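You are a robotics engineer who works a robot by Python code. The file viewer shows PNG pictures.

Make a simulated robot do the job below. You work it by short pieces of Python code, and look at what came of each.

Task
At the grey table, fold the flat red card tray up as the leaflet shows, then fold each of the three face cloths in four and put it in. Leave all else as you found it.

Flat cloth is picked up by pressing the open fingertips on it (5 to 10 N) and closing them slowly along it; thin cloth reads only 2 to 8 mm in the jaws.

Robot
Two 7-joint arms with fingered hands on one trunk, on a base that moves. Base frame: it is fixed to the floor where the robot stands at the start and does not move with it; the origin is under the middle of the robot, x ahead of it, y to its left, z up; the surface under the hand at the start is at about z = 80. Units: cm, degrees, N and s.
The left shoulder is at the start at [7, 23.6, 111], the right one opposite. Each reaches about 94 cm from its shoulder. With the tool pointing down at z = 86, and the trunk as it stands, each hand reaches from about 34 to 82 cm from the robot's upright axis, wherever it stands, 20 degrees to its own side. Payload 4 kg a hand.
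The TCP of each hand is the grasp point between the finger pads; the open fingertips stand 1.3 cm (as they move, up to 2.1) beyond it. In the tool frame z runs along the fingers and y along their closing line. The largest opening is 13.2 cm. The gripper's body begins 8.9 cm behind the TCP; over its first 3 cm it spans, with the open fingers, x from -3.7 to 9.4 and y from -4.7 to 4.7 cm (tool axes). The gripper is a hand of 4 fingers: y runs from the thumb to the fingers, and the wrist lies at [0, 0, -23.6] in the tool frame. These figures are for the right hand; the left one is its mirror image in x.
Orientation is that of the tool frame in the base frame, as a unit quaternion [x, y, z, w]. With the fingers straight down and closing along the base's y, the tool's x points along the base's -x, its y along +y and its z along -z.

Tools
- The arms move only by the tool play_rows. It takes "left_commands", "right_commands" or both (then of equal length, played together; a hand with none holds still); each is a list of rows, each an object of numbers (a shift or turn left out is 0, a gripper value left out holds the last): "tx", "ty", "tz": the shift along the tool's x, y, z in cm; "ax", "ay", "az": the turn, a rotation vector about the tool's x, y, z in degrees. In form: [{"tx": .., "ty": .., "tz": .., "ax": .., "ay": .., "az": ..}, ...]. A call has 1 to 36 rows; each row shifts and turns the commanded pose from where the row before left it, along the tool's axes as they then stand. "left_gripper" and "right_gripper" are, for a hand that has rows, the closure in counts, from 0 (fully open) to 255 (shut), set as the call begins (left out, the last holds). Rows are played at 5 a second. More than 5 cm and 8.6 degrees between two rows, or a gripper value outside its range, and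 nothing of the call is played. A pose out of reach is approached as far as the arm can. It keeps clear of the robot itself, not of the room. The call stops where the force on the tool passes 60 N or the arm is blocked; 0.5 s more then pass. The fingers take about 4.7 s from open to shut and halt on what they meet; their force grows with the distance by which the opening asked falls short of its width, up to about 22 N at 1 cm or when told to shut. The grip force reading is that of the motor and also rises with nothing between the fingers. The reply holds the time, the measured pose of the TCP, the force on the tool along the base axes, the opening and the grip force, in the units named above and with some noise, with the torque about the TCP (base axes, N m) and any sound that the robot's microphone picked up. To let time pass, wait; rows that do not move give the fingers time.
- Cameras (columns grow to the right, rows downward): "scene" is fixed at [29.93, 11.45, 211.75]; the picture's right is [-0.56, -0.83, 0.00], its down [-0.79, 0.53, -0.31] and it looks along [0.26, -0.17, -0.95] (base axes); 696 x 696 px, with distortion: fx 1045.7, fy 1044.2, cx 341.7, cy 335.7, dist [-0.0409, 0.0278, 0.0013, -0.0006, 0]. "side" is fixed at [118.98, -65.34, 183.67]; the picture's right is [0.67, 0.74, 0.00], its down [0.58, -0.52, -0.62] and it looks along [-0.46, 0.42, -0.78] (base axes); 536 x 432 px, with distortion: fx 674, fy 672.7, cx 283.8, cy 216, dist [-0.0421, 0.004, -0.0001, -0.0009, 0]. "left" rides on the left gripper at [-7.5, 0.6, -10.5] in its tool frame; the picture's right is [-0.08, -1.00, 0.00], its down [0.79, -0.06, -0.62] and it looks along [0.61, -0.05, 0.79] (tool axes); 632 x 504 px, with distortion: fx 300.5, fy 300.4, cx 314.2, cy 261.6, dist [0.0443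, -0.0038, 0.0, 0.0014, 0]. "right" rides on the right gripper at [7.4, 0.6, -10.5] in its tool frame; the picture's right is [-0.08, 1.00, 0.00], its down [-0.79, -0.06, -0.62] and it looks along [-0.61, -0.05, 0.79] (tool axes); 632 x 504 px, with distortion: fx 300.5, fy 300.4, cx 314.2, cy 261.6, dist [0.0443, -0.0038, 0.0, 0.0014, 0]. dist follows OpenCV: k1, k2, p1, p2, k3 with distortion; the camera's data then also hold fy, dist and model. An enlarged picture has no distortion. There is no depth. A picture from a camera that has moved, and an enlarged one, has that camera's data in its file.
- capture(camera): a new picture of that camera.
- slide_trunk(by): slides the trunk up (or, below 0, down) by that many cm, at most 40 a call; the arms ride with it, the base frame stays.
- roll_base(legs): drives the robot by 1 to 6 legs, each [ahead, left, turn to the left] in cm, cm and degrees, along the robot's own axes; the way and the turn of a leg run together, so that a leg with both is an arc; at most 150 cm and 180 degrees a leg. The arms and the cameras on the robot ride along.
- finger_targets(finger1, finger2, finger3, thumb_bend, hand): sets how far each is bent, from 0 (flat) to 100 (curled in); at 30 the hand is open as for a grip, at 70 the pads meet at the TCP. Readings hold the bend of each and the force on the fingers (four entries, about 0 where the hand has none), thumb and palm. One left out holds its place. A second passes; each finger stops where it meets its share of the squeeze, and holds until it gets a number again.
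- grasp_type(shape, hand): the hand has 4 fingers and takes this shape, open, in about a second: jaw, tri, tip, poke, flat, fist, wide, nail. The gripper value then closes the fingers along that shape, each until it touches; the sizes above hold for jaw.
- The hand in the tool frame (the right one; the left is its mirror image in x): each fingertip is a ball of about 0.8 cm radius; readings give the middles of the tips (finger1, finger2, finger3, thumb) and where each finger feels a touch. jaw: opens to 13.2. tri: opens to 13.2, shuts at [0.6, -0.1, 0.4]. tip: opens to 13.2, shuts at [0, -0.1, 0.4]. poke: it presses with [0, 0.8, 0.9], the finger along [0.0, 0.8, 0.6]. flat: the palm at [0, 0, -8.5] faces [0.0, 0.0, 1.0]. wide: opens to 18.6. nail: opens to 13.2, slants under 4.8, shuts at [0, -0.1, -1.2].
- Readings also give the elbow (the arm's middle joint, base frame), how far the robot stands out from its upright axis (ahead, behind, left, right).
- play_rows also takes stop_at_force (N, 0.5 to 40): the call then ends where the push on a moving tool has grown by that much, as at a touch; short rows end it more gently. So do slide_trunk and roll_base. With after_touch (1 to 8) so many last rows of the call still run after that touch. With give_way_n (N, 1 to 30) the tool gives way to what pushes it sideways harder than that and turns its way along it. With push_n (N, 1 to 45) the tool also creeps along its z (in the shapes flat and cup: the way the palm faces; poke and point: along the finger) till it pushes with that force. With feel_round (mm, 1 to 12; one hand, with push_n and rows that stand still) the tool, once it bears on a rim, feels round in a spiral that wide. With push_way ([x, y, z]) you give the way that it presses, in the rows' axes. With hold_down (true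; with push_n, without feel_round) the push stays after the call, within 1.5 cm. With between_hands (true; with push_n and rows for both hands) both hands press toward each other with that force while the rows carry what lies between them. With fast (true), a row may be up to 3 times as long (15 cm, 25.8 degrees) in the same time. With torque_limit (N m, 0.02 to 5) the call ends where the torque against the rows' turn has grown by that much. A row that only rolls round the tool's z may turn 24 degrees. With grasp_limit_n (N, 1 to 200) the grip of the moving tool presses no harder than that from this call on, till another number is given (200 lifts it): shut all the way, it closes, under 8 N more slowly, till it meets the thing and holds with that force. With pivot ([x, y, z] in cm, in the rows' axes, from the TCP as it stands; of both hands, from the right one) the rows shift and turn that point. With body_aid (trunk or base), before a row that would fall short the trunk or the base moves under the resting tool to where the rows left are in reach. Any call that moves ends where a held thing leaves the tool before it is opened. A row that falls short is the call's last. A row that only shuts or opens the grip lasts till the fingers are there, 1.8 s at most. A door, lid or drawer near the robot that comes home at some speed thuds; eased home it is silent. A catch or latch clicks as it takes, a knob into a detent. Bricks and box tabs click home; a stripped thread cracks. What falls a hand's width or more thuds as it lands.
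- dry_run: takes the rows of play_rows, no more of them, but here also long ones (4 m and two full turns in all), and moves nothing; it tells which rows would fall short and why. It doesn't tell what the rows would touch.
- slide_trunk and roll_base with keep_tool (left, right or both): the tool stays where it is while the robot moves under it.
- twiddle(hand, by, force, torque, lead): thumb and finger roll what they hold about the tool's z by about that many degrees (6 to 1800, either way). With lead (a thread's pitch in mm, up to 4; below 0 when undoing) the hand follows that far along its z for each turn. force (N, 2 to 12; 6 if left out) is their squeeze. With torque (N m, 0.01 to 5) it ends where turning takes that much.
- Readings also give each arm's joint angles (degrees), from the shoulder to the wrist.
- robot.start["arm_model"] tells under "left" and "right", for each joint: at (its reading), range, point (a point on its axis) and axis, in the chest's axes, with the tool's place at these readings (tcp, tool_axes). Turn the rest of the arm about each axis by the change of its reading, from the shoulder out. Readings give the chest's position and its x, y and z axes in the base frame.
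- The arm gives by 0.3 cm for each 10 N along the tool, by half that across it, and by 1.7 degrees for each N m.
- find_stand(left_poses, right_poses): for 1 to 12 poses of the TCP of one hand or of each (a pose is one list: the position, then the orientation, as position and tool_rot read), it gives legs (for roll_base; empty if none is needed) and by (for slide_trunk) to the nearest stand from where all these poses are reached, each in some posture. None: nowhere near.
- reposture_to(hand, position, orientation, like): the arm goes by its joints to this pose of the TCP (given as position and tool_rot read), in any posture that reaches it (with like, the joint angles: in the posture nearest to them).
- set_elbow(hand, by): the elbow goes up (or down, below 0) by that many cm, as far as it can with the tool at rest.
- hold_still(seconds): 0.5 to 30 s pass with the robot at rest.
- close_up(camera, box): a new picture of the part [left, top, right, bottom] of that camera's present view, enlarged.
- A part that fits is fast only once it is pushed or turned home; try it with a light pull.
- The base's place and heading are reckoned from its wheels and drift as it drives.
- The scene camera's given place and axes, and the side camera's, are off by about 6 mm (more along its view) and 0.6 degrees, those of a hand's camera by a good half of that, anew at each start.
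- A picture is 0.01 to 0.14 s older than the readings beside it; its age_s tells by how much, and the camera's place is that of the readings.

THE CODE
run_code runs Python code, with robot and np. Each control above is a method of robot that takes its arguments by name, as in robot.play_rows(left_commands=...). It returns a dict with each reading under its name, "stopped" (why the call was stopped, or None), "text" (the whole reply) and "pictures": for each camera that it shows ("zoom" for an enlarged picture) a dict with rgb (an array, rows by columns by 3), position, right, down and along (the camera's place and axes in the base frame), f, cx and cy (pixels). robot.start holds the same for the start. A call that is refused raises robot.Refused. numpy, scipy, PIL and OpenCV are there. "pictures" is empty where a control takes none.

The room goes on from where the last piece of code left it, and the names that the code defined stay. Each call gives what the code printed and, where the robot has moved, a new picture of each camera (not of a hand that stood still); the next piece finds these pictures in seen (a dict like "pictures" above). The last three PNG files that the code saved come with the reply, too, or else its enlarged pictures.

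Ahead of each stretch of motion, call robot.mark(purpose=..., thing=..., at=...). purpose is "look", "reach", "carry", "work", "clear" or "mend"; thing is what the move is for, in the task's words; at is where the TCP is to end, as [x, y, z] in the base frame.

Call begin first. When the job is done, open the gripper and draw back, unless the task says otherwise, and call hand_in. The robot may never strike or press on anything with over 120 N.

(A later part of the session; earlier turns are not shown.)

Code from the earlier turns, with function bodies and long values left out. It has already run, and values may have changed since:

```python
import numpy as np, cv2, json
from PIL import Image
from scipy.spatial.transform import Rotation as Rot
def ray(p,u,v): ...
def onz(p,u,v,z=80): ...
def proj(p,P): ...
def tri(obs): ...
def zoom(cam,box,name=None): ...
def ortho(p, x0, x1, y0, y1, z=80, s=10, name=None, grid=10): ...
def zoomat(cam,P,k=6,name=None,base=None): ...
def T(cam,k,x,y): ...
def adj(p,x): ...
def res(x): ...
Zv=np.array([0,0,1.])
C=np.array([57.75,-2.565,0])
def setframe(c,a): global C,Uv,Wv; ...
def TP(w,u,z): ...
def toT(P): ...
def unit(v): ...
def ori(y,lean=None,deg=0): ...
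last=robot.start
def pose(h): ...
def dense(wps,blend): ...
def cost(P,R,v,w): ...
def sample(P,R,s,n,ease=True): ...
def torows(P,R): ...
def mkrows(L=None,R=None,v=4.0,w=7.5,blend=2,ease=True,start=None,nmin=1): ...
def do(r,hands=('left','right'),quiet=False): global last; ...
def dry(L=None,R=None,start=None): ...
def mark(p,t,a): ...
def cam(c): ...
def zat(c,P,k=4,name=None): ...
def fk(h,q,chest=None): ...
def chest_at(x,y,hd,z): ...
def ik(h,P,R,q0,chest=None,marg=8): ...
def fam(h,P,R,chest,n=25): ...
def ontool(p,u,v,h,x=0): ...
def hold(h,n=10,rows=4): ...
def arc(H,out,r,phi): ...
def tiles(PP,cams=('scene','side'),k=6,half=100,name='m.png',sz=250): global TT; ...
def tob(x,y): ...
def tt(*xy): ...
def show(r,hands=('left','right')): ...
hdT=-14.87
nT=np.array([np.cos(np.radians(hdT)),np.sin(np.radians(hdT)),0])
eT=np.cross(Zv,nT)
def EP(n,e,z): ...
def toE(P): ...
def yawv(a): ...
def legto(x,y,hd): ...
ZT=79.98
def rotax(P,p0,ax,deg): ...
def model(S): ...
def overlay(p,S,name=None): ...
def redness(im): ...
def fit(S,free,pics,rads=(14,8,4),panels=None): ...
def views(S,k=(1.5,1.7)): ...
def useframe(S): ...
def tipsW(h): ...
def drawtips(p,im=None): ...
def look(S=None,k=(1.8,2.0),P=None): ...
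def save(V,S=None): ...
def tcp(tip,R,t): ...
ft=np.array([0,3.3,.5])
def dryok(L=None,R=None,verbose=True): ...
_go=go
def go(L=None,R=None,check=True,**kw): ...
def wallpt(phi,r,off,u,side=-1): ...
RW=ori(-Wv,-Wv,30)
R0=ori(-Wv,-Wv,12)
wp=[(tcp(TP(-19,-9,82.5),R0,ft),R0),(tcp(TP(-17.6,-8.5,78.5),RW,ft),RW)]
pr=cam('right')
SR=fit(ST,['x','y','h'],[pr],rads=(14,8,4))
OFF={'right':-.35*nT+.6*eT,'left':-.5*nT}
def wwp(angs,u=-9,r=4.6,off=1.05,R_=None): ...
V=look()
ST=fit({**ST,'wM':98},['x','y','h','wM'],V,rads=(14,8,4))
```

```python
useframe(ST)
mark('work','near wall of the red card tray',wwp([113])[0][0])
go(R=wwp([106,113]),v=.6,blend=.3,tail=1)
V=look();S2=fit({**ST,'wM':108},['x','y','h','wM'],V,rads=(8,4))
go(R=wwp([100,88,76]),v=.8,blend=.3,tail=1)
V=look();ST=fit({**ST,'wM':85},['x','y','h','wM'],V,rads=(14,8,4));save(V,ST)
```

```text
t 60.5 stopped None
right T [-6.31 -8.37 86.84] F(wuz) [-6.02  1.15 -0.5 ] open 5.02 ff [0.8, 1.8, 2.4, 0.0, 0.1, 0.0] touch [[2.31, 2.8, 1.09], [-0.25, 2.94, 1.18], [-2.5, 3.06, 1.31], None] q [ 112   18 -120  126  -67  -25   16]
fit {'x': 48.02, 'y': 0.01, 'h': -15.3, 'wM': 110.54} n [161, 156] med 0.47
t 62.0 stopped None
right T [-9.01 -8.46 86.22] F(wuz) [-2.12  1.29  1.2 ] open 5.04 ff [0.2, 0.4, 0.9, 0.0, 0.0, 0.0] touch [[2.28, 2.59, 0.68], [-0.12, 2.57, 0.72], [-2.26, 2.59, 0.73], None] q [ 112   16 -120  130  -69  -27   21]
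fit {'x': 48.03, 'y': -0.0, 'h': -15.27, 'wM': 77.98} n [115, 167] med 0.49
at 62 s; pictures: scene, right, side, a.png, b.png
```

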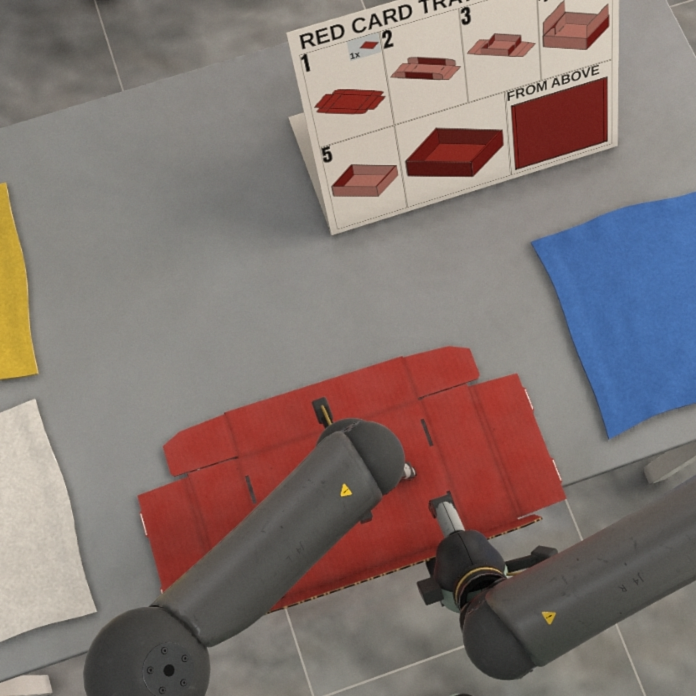

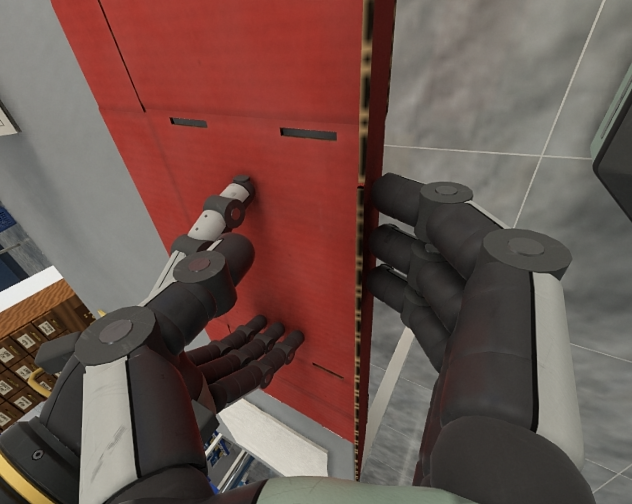

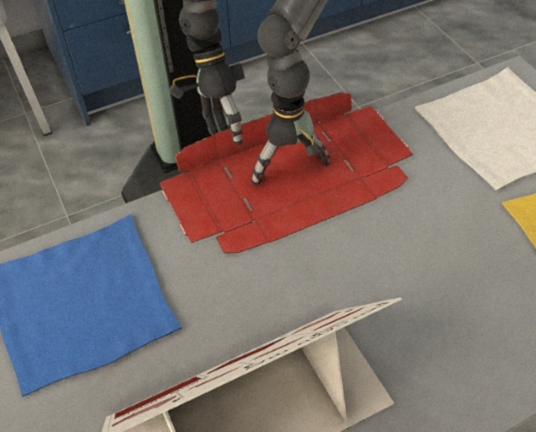

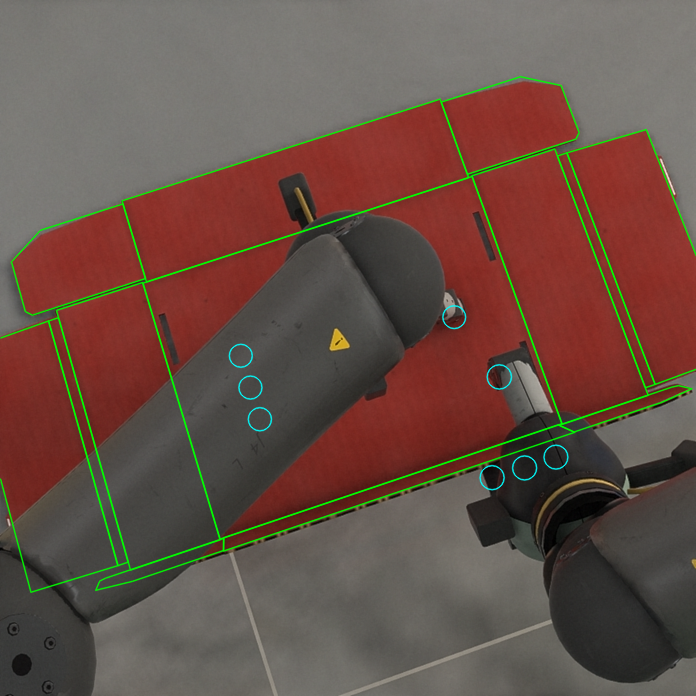

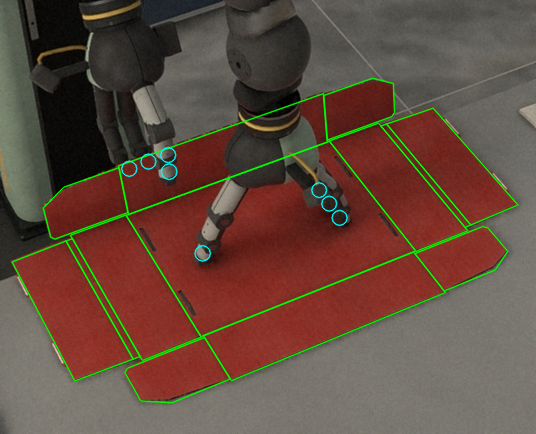

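```python
mark('work','near wall of the red card tray',wwp([140])[0][0])
go(R=wwp([90,105,118,130,140]),v=1,blend=.3,tail=3)
V=look();S2=fit({**ST,'wM':137},['x','y','h','wM'],V,rads=(8,4));Image.fromarray(overlay(V[1],S2)).save('c.png')
go(R=wwp([125,110,95,80,70]),v=1,blend=.3,tail=1)
V=look();ST=fit({**ST,'wM':85},['x','y','h','wM'],V,rads=(14,8,4));save(V,ST)
```

```text
t 64.7 stopped None
right T [-4.4  -8.44 85.96] F(wuz) [-5.82  1.2   4.9 ] open 4.94 ff [0.1, 4.1, 2.7, 0.0, 0.0, 0.1] touch [None, [-0.41, 3.18, 1.53], [-2.56, 3.19, 1.43], None] q [ 110   18 -121  122  -65  -25   10]
fit {'x': 48.02, 'y': -0.0, 'h': -15.21, 'wM': 131.09} n [147, 165] med 0.46
t 66.8 stopped None
right T [-9.35 -8.43 85.8 ] F(wuz) [-0.47  1.32  0.6 ] open 5.09 ff [0.1, 0.0, 0.0, 0.0, 0.1, 0.1] touch None q [ 111   15 -121  131  -70  -28   24]
fit {'x': 48.03, 'y': 0.01, 'h': -15.28, 'wM': 72.18} n [125, 170] med 0.49
at 67 s; pictures: scene, right, side, c.png, a.png, b.png
```

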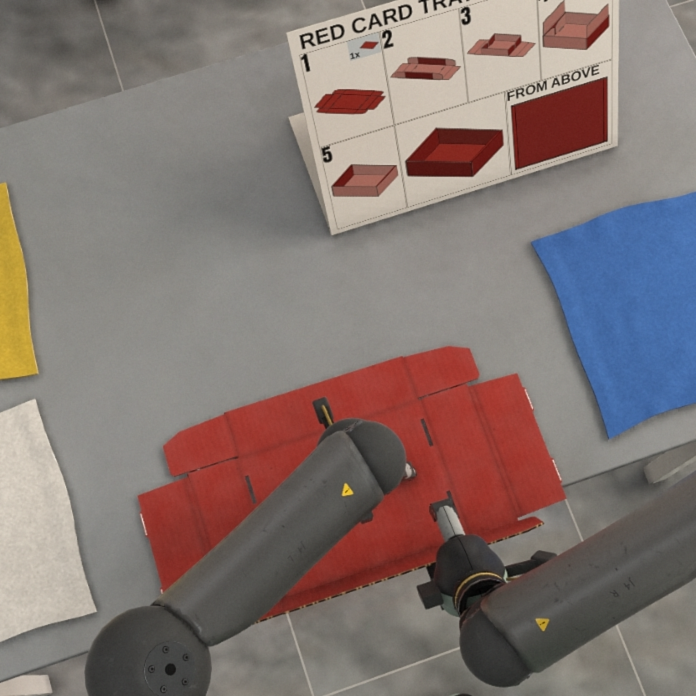

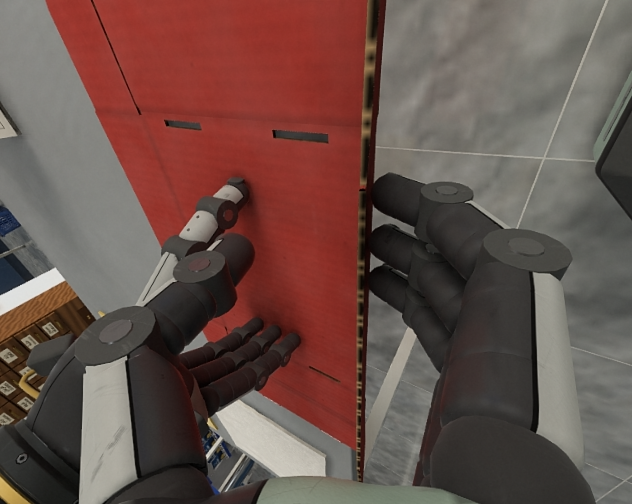

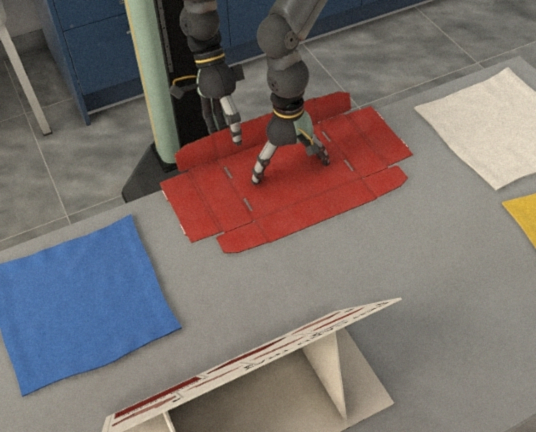

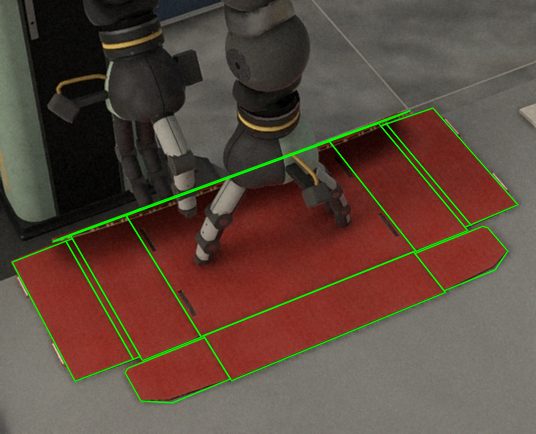

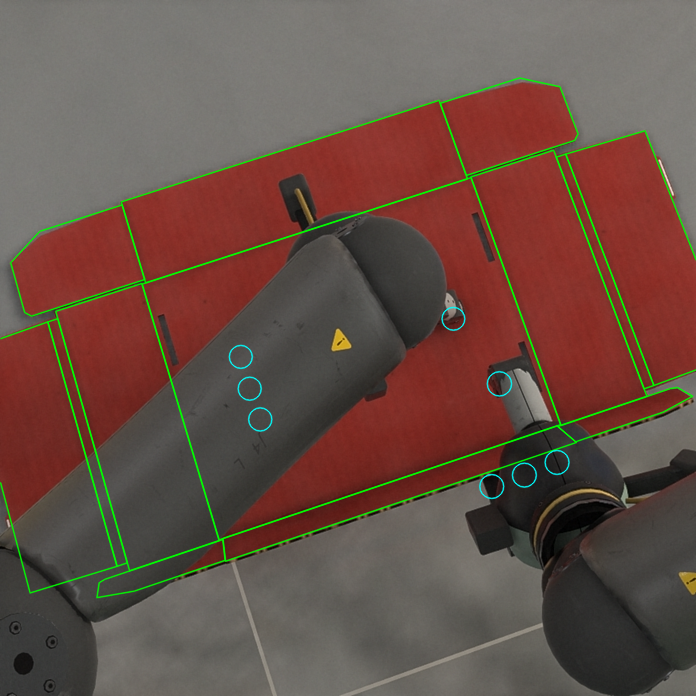

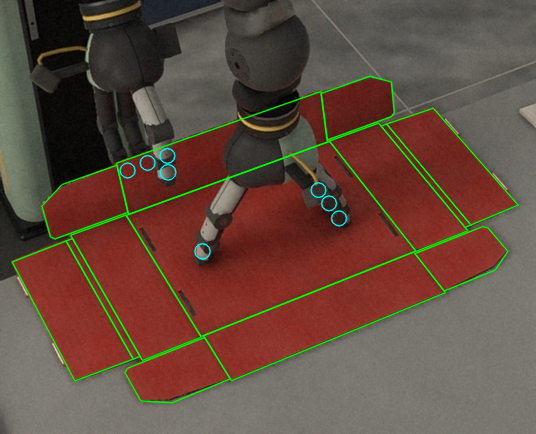

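```python
mark('work','near wall of the red card tray',wwp([170])[0][0])
go(R=wwp([85,100,115,130,145,158,170],u=-9.6),v=1.1,blend=.3,tail=3)
show(last,['left'])
V=look();S2=fit({**ST,'wM':167},['x','y','h','wM'],V,rads=(8,4));Image.fromarray(overlay(V[1],S2)).save('c.png')
tp=toT(tipsW('right')[1]-OFF['right']);print(tp,180-np.degrees(np.arctan2(tp[2]-ZT,tp[0]+9.3)-np.arcsin(1.25/np.hypot(tp[2]-ZT,tp[0]+9.3))))
go(R=wwp([150,130,110,90,72],u=-9.6),v=1.3,blend=.3,tail=1)
V=look();ST=fit({**ST,'wM':85},['x','y','h','wM'],V,rads=(14,8,4));save(V,ST)
```

```text
t 69.9 stopped None
right T [-3.61 -8.95 85.19] F(wuz) [-21.64  -3.13  33.1 ] open 4.98 ff [8.4, 13.6, 16.8, 0.0, 0.1, 0.0] touch [[2.05, 3.14, 1.35], [-0.19, 3.48, 1.4], [-2.5, 3.19, 1.49], None] q [ 110   20 -122  119  -62  -23    5]
t 69.9 stopped None
left T [-0.13 -0.02 81.21] F(wuz) [ 8.68  0.1  19.4 ] open 13.09 ff [1.2, 2.9, 8.7, 0.1, 6.4, 0.1] touch [[-2.29, 7.33, 1.33], [0.05, 7.35, 1.19], [2.4, 7.57, 1.11], [0.01, -7.59, 1.07]] q [ 101    2 -120   76  -64   17 -104]
fit {'x': 48.29, 'y': 0.05, 'h': -14.09, 'wM': 162.26} n [151, 147] med 0.44
[-6.04 -9.57 83.24] 150.77900016160265
t 72.9 stopped None
right T [-8.53 -8.9  84.63] F(wuz) [-0.37  1.35  0.5 ] open 5.1 ff [0.1, 0.0, 0.0, 0.0, 0.1, 0.1] touch None q [ 109   15 -122  129  -70  -31   24]
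fit {'x': 48.3, 'y': 0.07, 'h': -14.18, 'wM': 79.75} n [121, 171] med 0.48
at 73 s; pictures: scene, right, side, c.png, a.png, b.png
```

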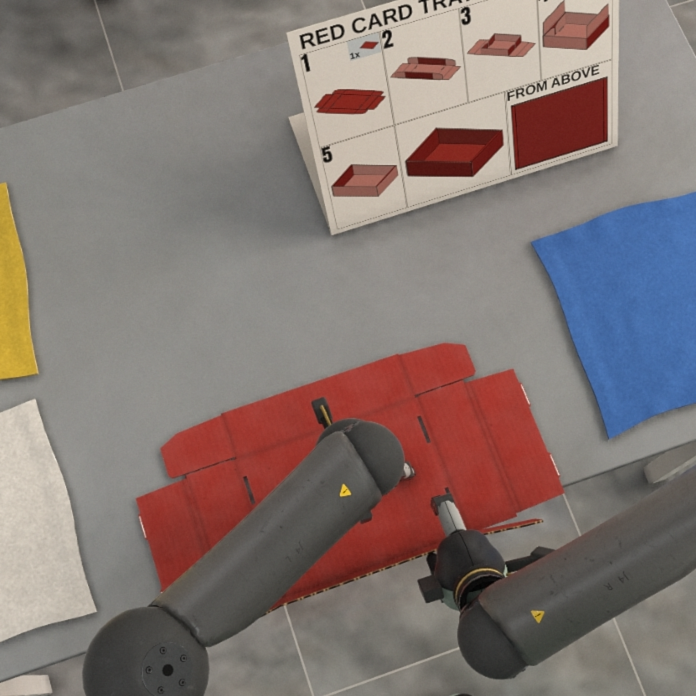

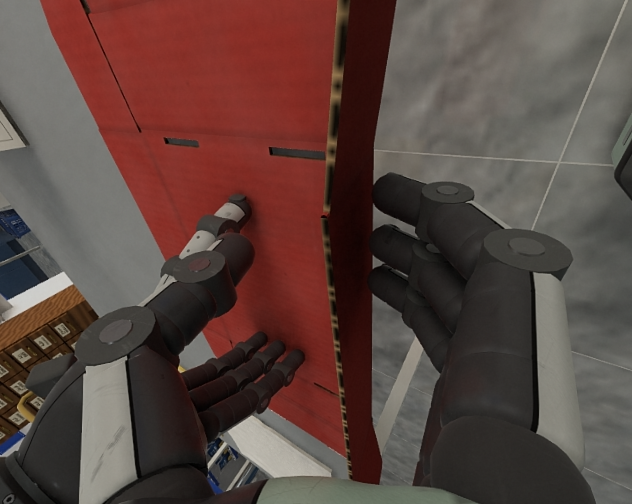

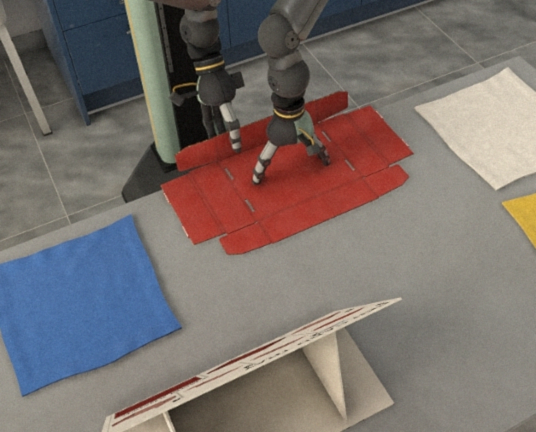

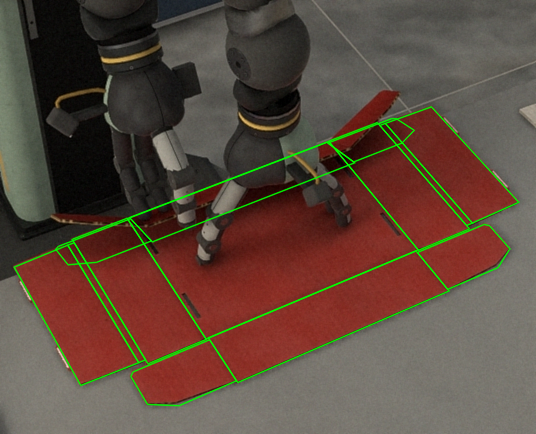

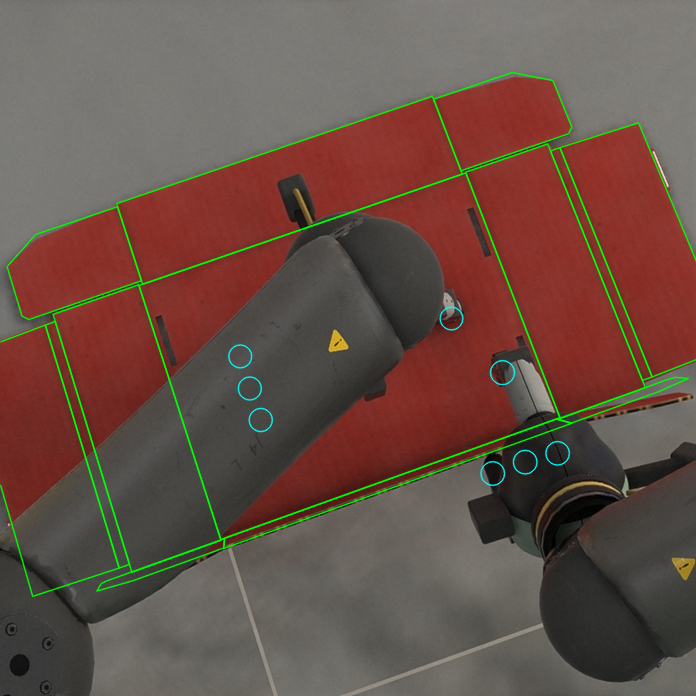

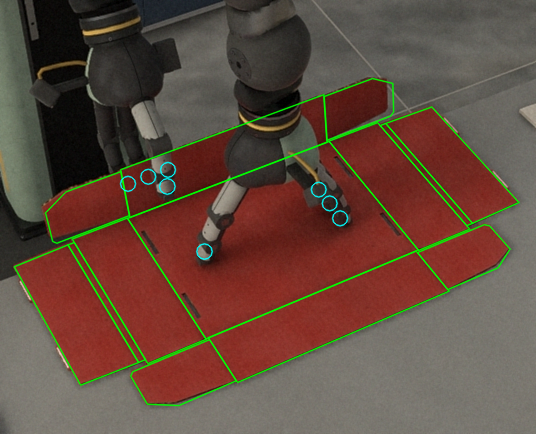

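```python
ST=fit({**ST,'wM':83,'eMM':-8,'eMP':-8},['x','y','h','wM','eMM','eMP'],V,rads=(8,4));useframe(ST)
R5=ori(-Wv,-Wv,8)
mark('clear','near wall of the red card tray',TP(-12,-13,92))
go(R=[(TP(-9.8,-9,89),ori(-Wv,-Wv,24)),(TP(-12,-13,92),R5)],v=2.5,w=5,quiet=True)
Pl,Rl=pose('left')
yaw0=np.degrees(np.arctan2(Rl.as_matrix()[1,1],Rl.as_matrix()[0,1]))-hdT;print(yaw0)
tot=180+(hdT-ST['h'])+1.0
Pe=EP(6.0,0,Pl[2]+.35)
wp=[(Pl+(Pe-Pl)*f+Zv*.35*(1-f),ori(yawv(yaw0+tot*f))) for f in np.linspace(0,1,7)]
mark('carry','red card tray',Pe)
go(L=wp,v=1,w=8,blend=0,push_n=8)
hold('left',20,3)
S_={**ST,'x':EP(6.5,0,0)[0],'y':EP(6.5,0,0)[1],'h':hdT,'wP':ST['wM'],'ePP':ST['eMM'],'ePM':ST['eMP'],'wM':0,'eMM':0,'eMP':0}
V=look(S_);ST=fit(S_,['x','y','h'],V,rads=(24,12,4));ST=fit(ST,['x','y','h','wP','ePP','ePM'],V,rads=(6,4));useframe(ST);save(V,ST);print(toE(C))
```

```text
fit {'x': 48.3, 'y': 0.06, 'h': -14.19, 'wM': 80.61, 'eMM': -7.0, 'eMP': -7.67} n [131, 181] med 0.49
90.27914474686119
t 80.2 stopped None
left T [-1.79 -0.21 81.32] F(wuz) [0.27 0.17 7.7 ] open 13.14 ff [0.5, 1.3, 1.8, 0.1, 4.2, 0.0] touch [[-2.31, 7.41, 1.2], [0.05, 7.32, 1.22], [2.22, 7.36, 1.23], [-0.02, -7.57, 1.16]] q [ 87   8 -94  76 -85  -2  67]
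t 81.1 stopped None
left T [-1.78 -0.27 81.21] F(wuz) [-0.58  1.09 19.1 ] open 13.02 ff [4.8, 2.3, 3.2, 0.1, 9.2, 0.0] touch [[-2.32, 7.41, 1.09], [-0.02, 7.28, 1.07], [2.2, 7.37, 1.14], [-0.02, -7.71, 1.02]] q [ 86   8 -94  75 -84  -2  67]
fit {'x': 46.55, 'y': -0.31, 'h': -18.38} n [7, 29] med 1.73
fit {'x': 46.75, 'y': -0.31, 'h': -18.85, 'wP': 80.9, 'ePP': -7.0, 'ePM': -7.67} n [6, 25] med 1.1
[ 6.17 -0.55  0.  ]
at 81 s; pictures: scene, right, left, side, a.png, b.png
```

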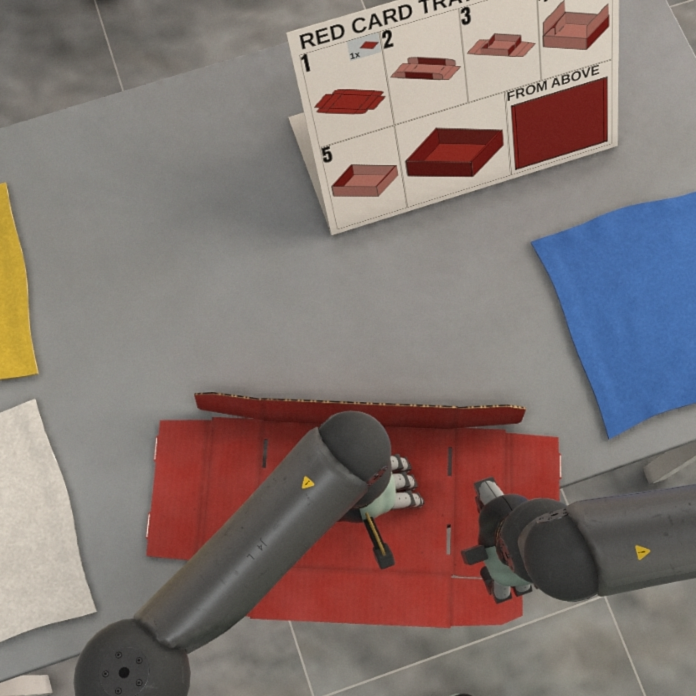

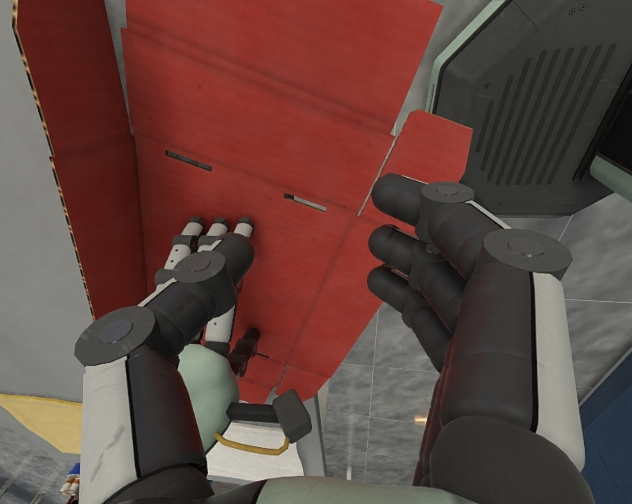

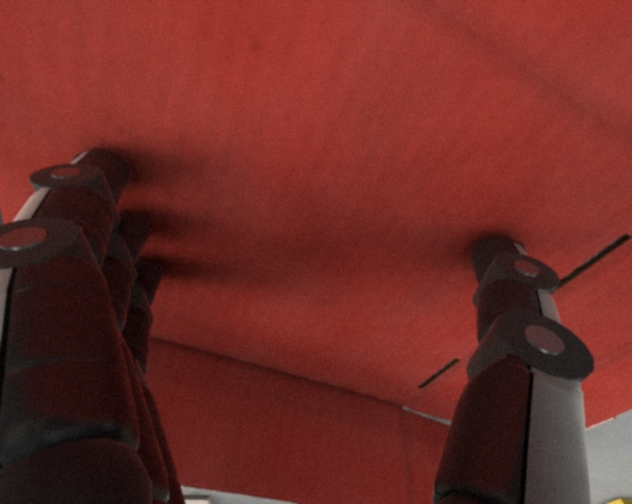

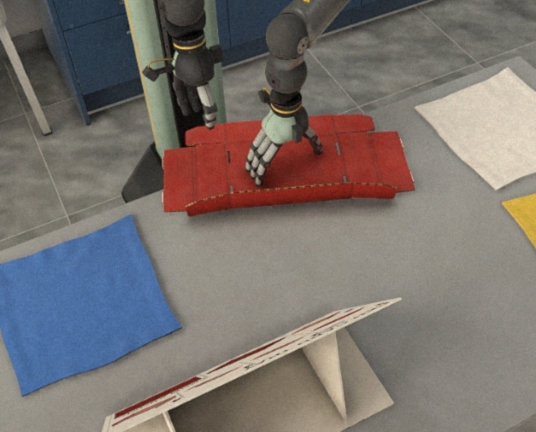

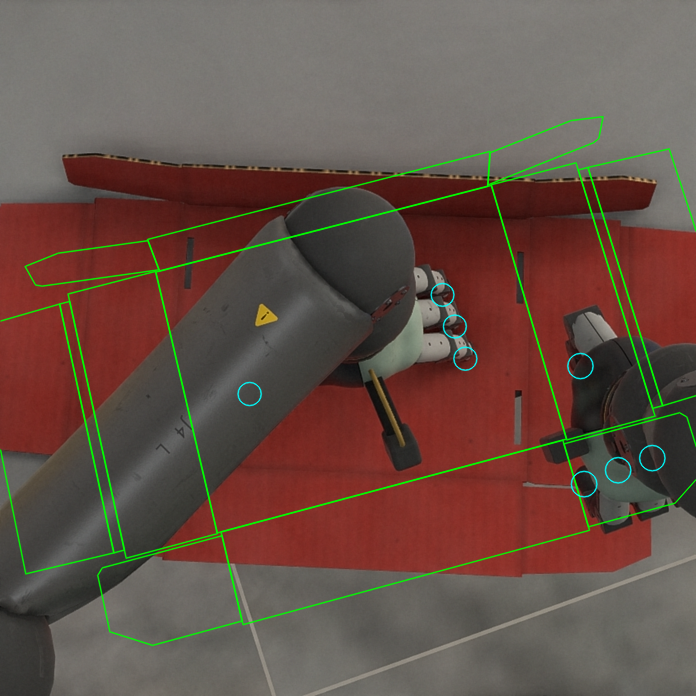

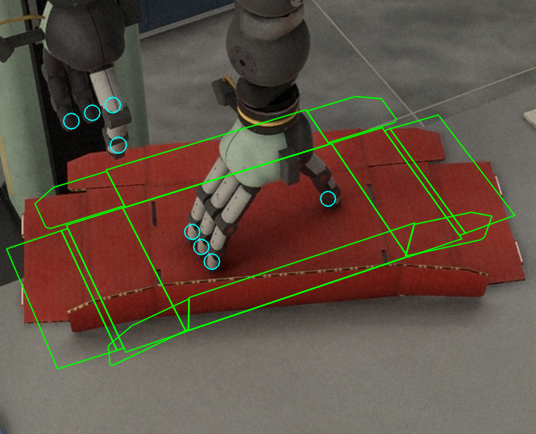

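```python
S_={**ST,'x':46.3,'y':0,'h':-35.5,'wP':81}
ST=fit(S_,['x','y','h'],V,rads=(24,12,6));ST=fit(ST,['x','y','h','wP','ePP','ePM'],V,rads=(6,4));useframe(ST);save(V,ST);print(toE(C),toT(pose('left')[0]))
print([l for l in last['text'].split('\n') if 'joints allow' in l],last['left_elbow'])
Pl,Rl=pose('left');da=hdT-ST['h']+2
Rz=Rot.from_euler('z',da,degrees=True)
print(dryok(L=[(Pl,Rz*Rl)]))
```

```text
fit {'x': 47.89, 'y': -0.53, 'h': -36.14} n [123, 104] med 0.54
fit {'x': 47.89, 'y': -0.52, 'h': -36.13, 'wP': 80.59, 'ePP': -6.62, 'ePM': -6.19} n [119, 101] med 0.46
[ 7.32 -0.46  0.  ] [-1.55 -0.21 81.21]
["left joints allow a turn about the tool's z of: [270.0, -100.0]"] [40.1, 27.9, 115.4]
True
at 81 s; pictures: scene, side, a.png, b.png
```

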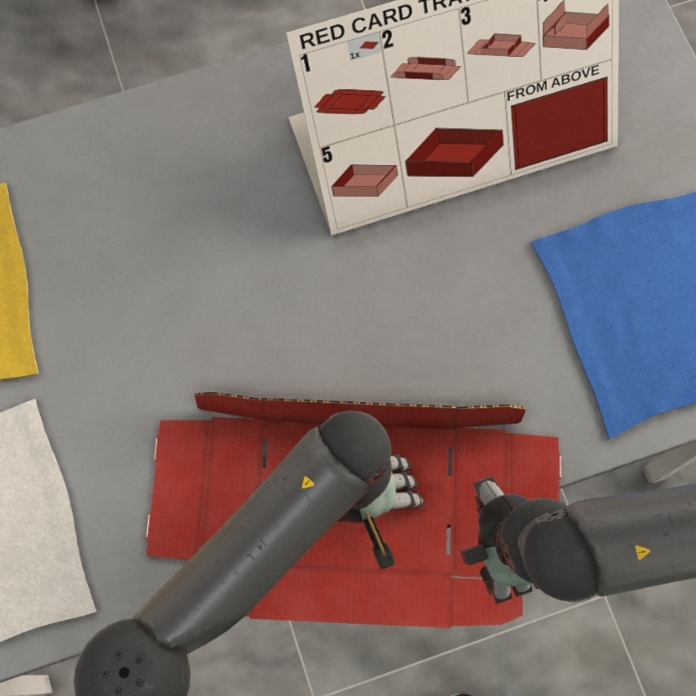

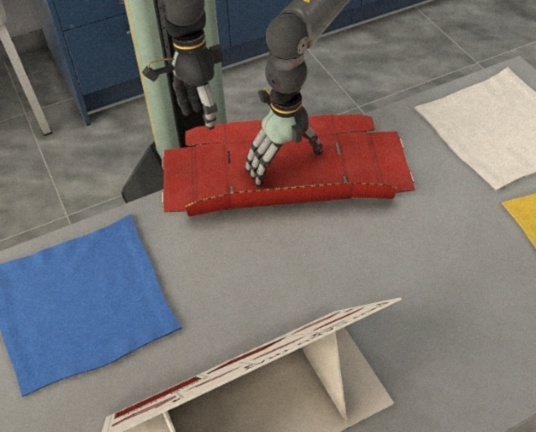

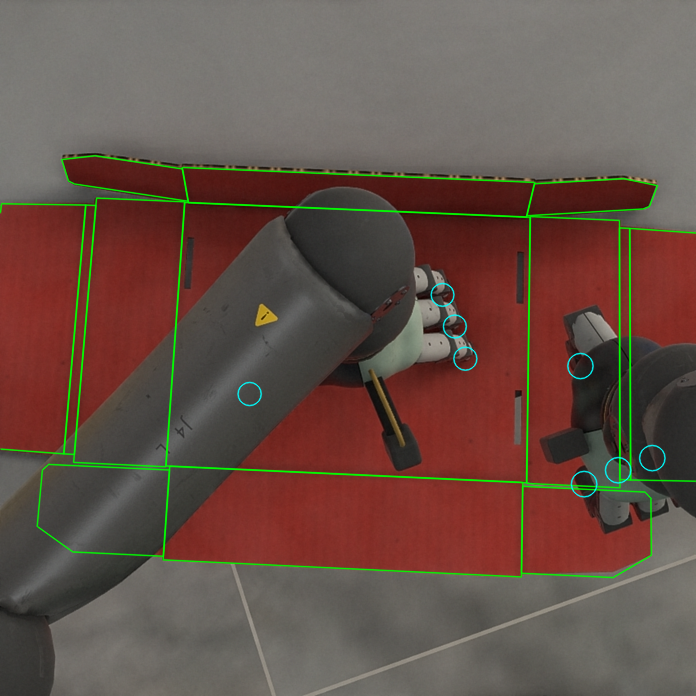

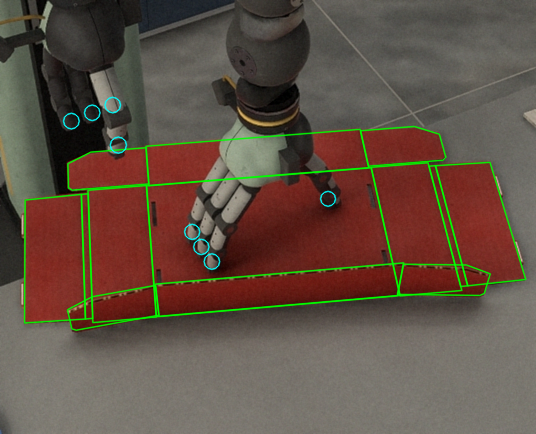

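```python
def cmd(h):
    P,R=pose(h);F=np.array(last[h+'_force']);z=R.apply([0,0,1]);Fa=(F@z)*z
    return (P-0.033*Fa-0.018*(F-Fa),R) if np.linalg.norm(F)>3 else (P,R)
def wwp(h,angs,u,r=4.6,off=1.05,R_=None): 
    R_=R_ or RW;return [(tcp(wallpt(a,r,off,u)+OFF[h],R_,ft),R_) for a in angs]
RW=ori(-Wv,-Wv,30);R0=ori(-Wv,-Wv,12)
Pl,Rl=pose('left')
Lw=[(Pl+Zv*6,Rl),(TP(-6,5,90),ori(unit(-Wv-Uv))),(tcp(TP(-18.5,8,85),R0,ft),R0),(tcp(TP(-17.6,7.5,78.5)+OFF['left'],RW,ft),RW)]
Rw=[(TP(-7,-15,93),ori(unit(-Wv+.6*Uv))),(TP(0.5,-6.5,91),ori(Uv)),(TP(0.5,-4.5,84)+OFF['right'],ori(Uv))]
print(dryok(L=Lw+[(tcp(TP(-15,7.5,78.2),RW,ft),RW)]+wwp('left',[0,45,90,148],7.5)),dryok(R=Rw))
```

```text
['right hand would fall short: row 2, 3 (row 2: the arm would meet the other arm; short by 3.8 cm and 20.0 degrees; the last pose is in reach with the trunk moved by -35.0 cm; with body_aid the robot looks for a place from which the rows are in reach)']
True False
at 81 s; pictures: scene, side
```

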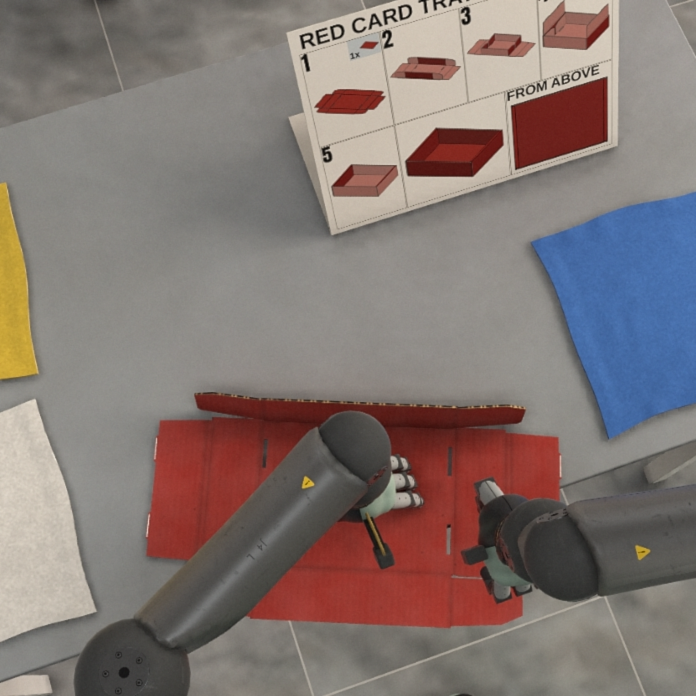

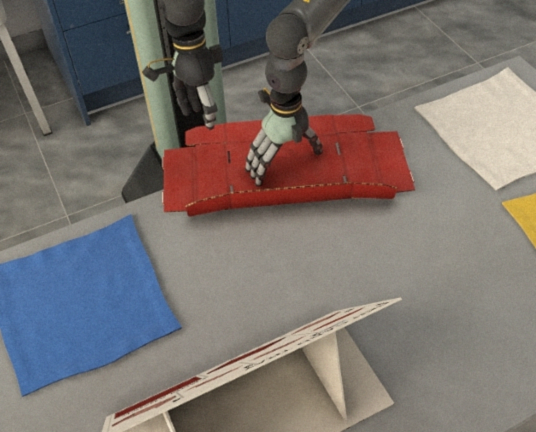

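```python
ok=dryok(L=Lw+[(tcp(TP(-15,7.5,78.2),RW,ft),RW)]+wwp('left',[0,45,90,148],7.5),R=[pose('right')]+Rw+[(TP(0.5,-4.5,81.3),None)])
print(ok)
if ok:
    mark('clear','red card tray',Lw[0][0])
    go(L=Lw[:1],v=2.5,start={'left':cmd('left')},quiet=True)
    mark('reach','second long wall of the red card tray',Lw[-1][0])
    Lw[-1]=(Lw[-1][0]+Zv*1.0,Lw[-1][1])
    go(L=Lw[1:],R=Rw,v=2.5,w=7.5,left_gripper=158,right_gripper=80)
    go(R=[(TP(0.5,-4.5,81.7)+OFF['right'],None)],v=1.2,quiet=True)
    go(R=[(TP(0.5,-4.5,81.1)+OFF['right'],None)],v=.3,ease=False,push_n=24,hold_down=True,tail=4)
    V=look();ST=fit(ST,['x','y','h'],V,rads=(6,4));useframe(ST);save(V,ST)
    pl=cam('left');Image.fromarray(overlay(pl,ST)).save('c.png');print([toT(t) for t in tipsW('left')])
```

```text
True
t 88.2 stopped None
left T [-15.57   7.17  81.49] F(wuz) [ 0.52  0.13 -0.3 ] open 5.06 ff [0.0, 0.0, 0.0, 0.1, 0.0, 0.0] touch None q [ 104   37 -126  137  -50  -41  -24]
right T [-0.02 -4.04 84.06] F(wuz) [-0.18  0.24  0.1 ] open 8.7 ff [0.1, 0.0, 0.0, 0.1, 0.0, 0.0] touch None q [ 105   11 -116   88  -67   15   98]
t 90.7 stopped None
right T [-0.05 -3.93 81.34] F(wuz) [-1.53 -2.48 24.  ] open 8.99 ff [10.1, 6.1, 0.0, 0.1, 7.5, 0.0] touch [[2.53, 5.53, 1.36], [0.2, 5.59, 1.39], None, [0.22, -6.06, 1.27]] q [ 101   11 -117   86  -65   12   97]
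fit {'x': 47.88, 'y': -0.46, 'h': -36.16} n [136, 94] med 0.49
[array([-18.17,   9.43,  79.39]), array([-18.17,   7.1 ,  79.44]), array([-18.15,   4.81,  79.41]), array([-12.3 ,   7.13,  82.95])]
at 91 s; pictures: scene, right, left, side, a.png, b.png, c.png
```

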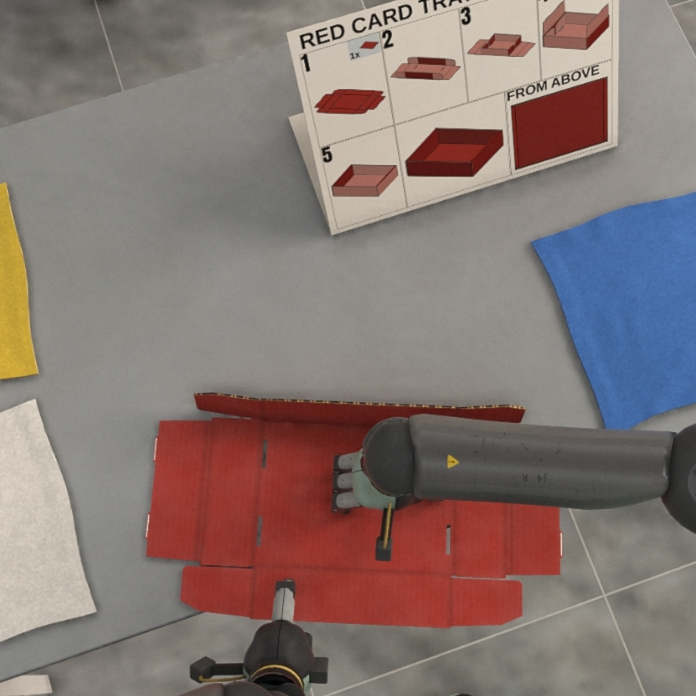

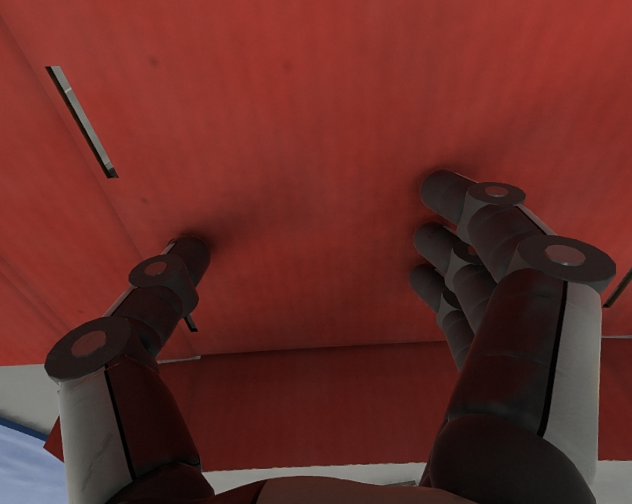

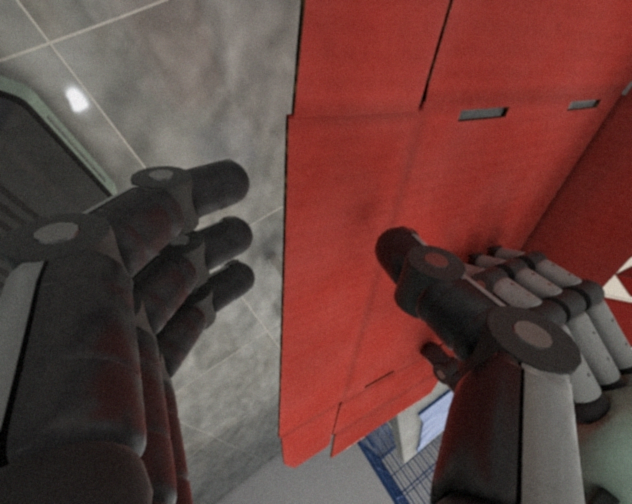

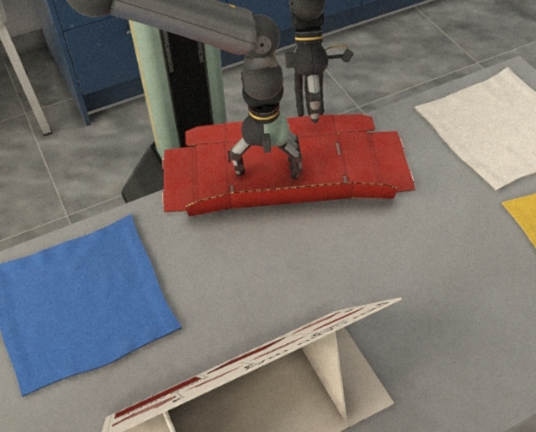

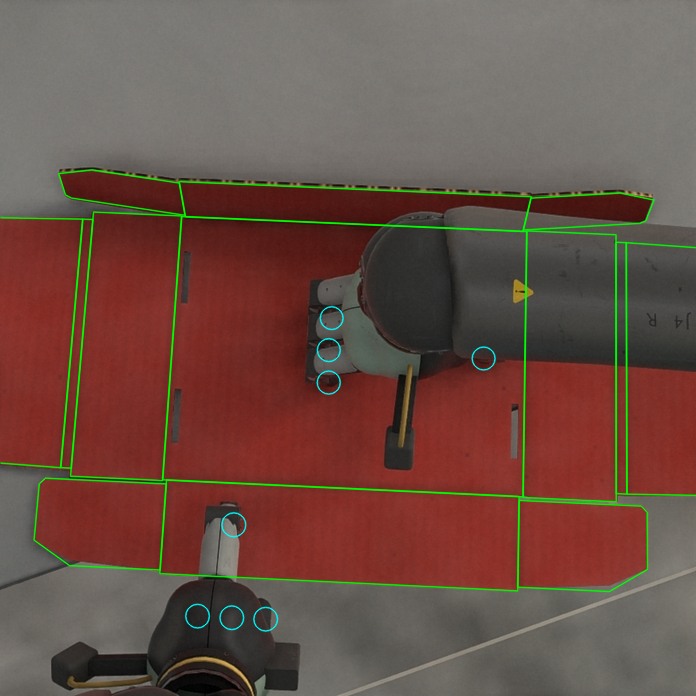

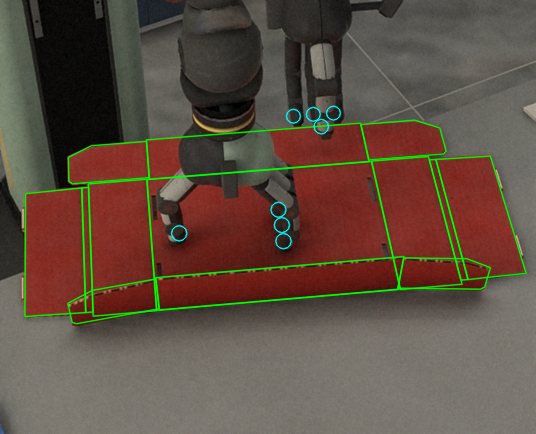

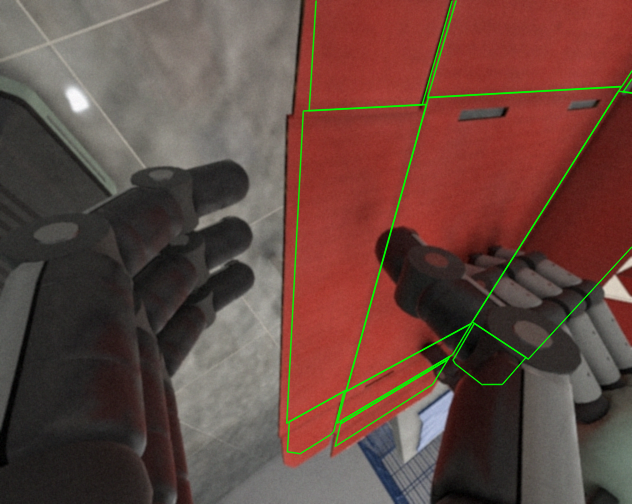

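```python
mark('work','second long wall of the red card tray',wwp('left',[155],7.5)[0][0])
go(L=[(tcp(TP(-17,7.5,78.3)+OFF['left'],RW,ft),RW),(tcp(TP(-15.2,7.5,78.2)+OFF['left'],RW,ft),RW)]+wwp('left',[0,15,30,45,60,75,90,105,120,135,146,154],7.5),v=1.1,blend=.6,tail=3)
show(last,['right'])
V=look();S2=fit({**ST,'wM':148},['x','y','h'],V,rads=(6,4));save(V,S2)
```

```text
t 95.4 stopped None
left T [-3.81  7.23 85.81] F(wuz) [-11.35   1.12  14.7 ] open 4.99 ff [3.7, 5.5, 9.6, 0.1, 0.1, 0.0] touch [[-2.13, 3.2, 1.35], [0.27, 3.23, 1.35], [2.48, 3.41, 1.46], None] q [ 106   31 -119  117  -51  -22  -30]
t 95.4 stopped None
right T [ 0.14 -3.95 81.32] F(wuz) [ 2.93  0.4  22.1 ] open 9.09 ff [5.9, 8.5, 0.0, 0.0, 7.3, 0.1] touch [[2.61, 5.74, 1.36], [0.28, 5.58, 1.43], None, [0.37, -6.13, 1.32]] q [ 101   11 -117   86  -65   12   97]
fit {'x': 48.18, 'y': -0.54, 'h': -37.27} n [120, 71] med 0.32
at 95 s; pictures: scene, left, side, a.png, b.png
```

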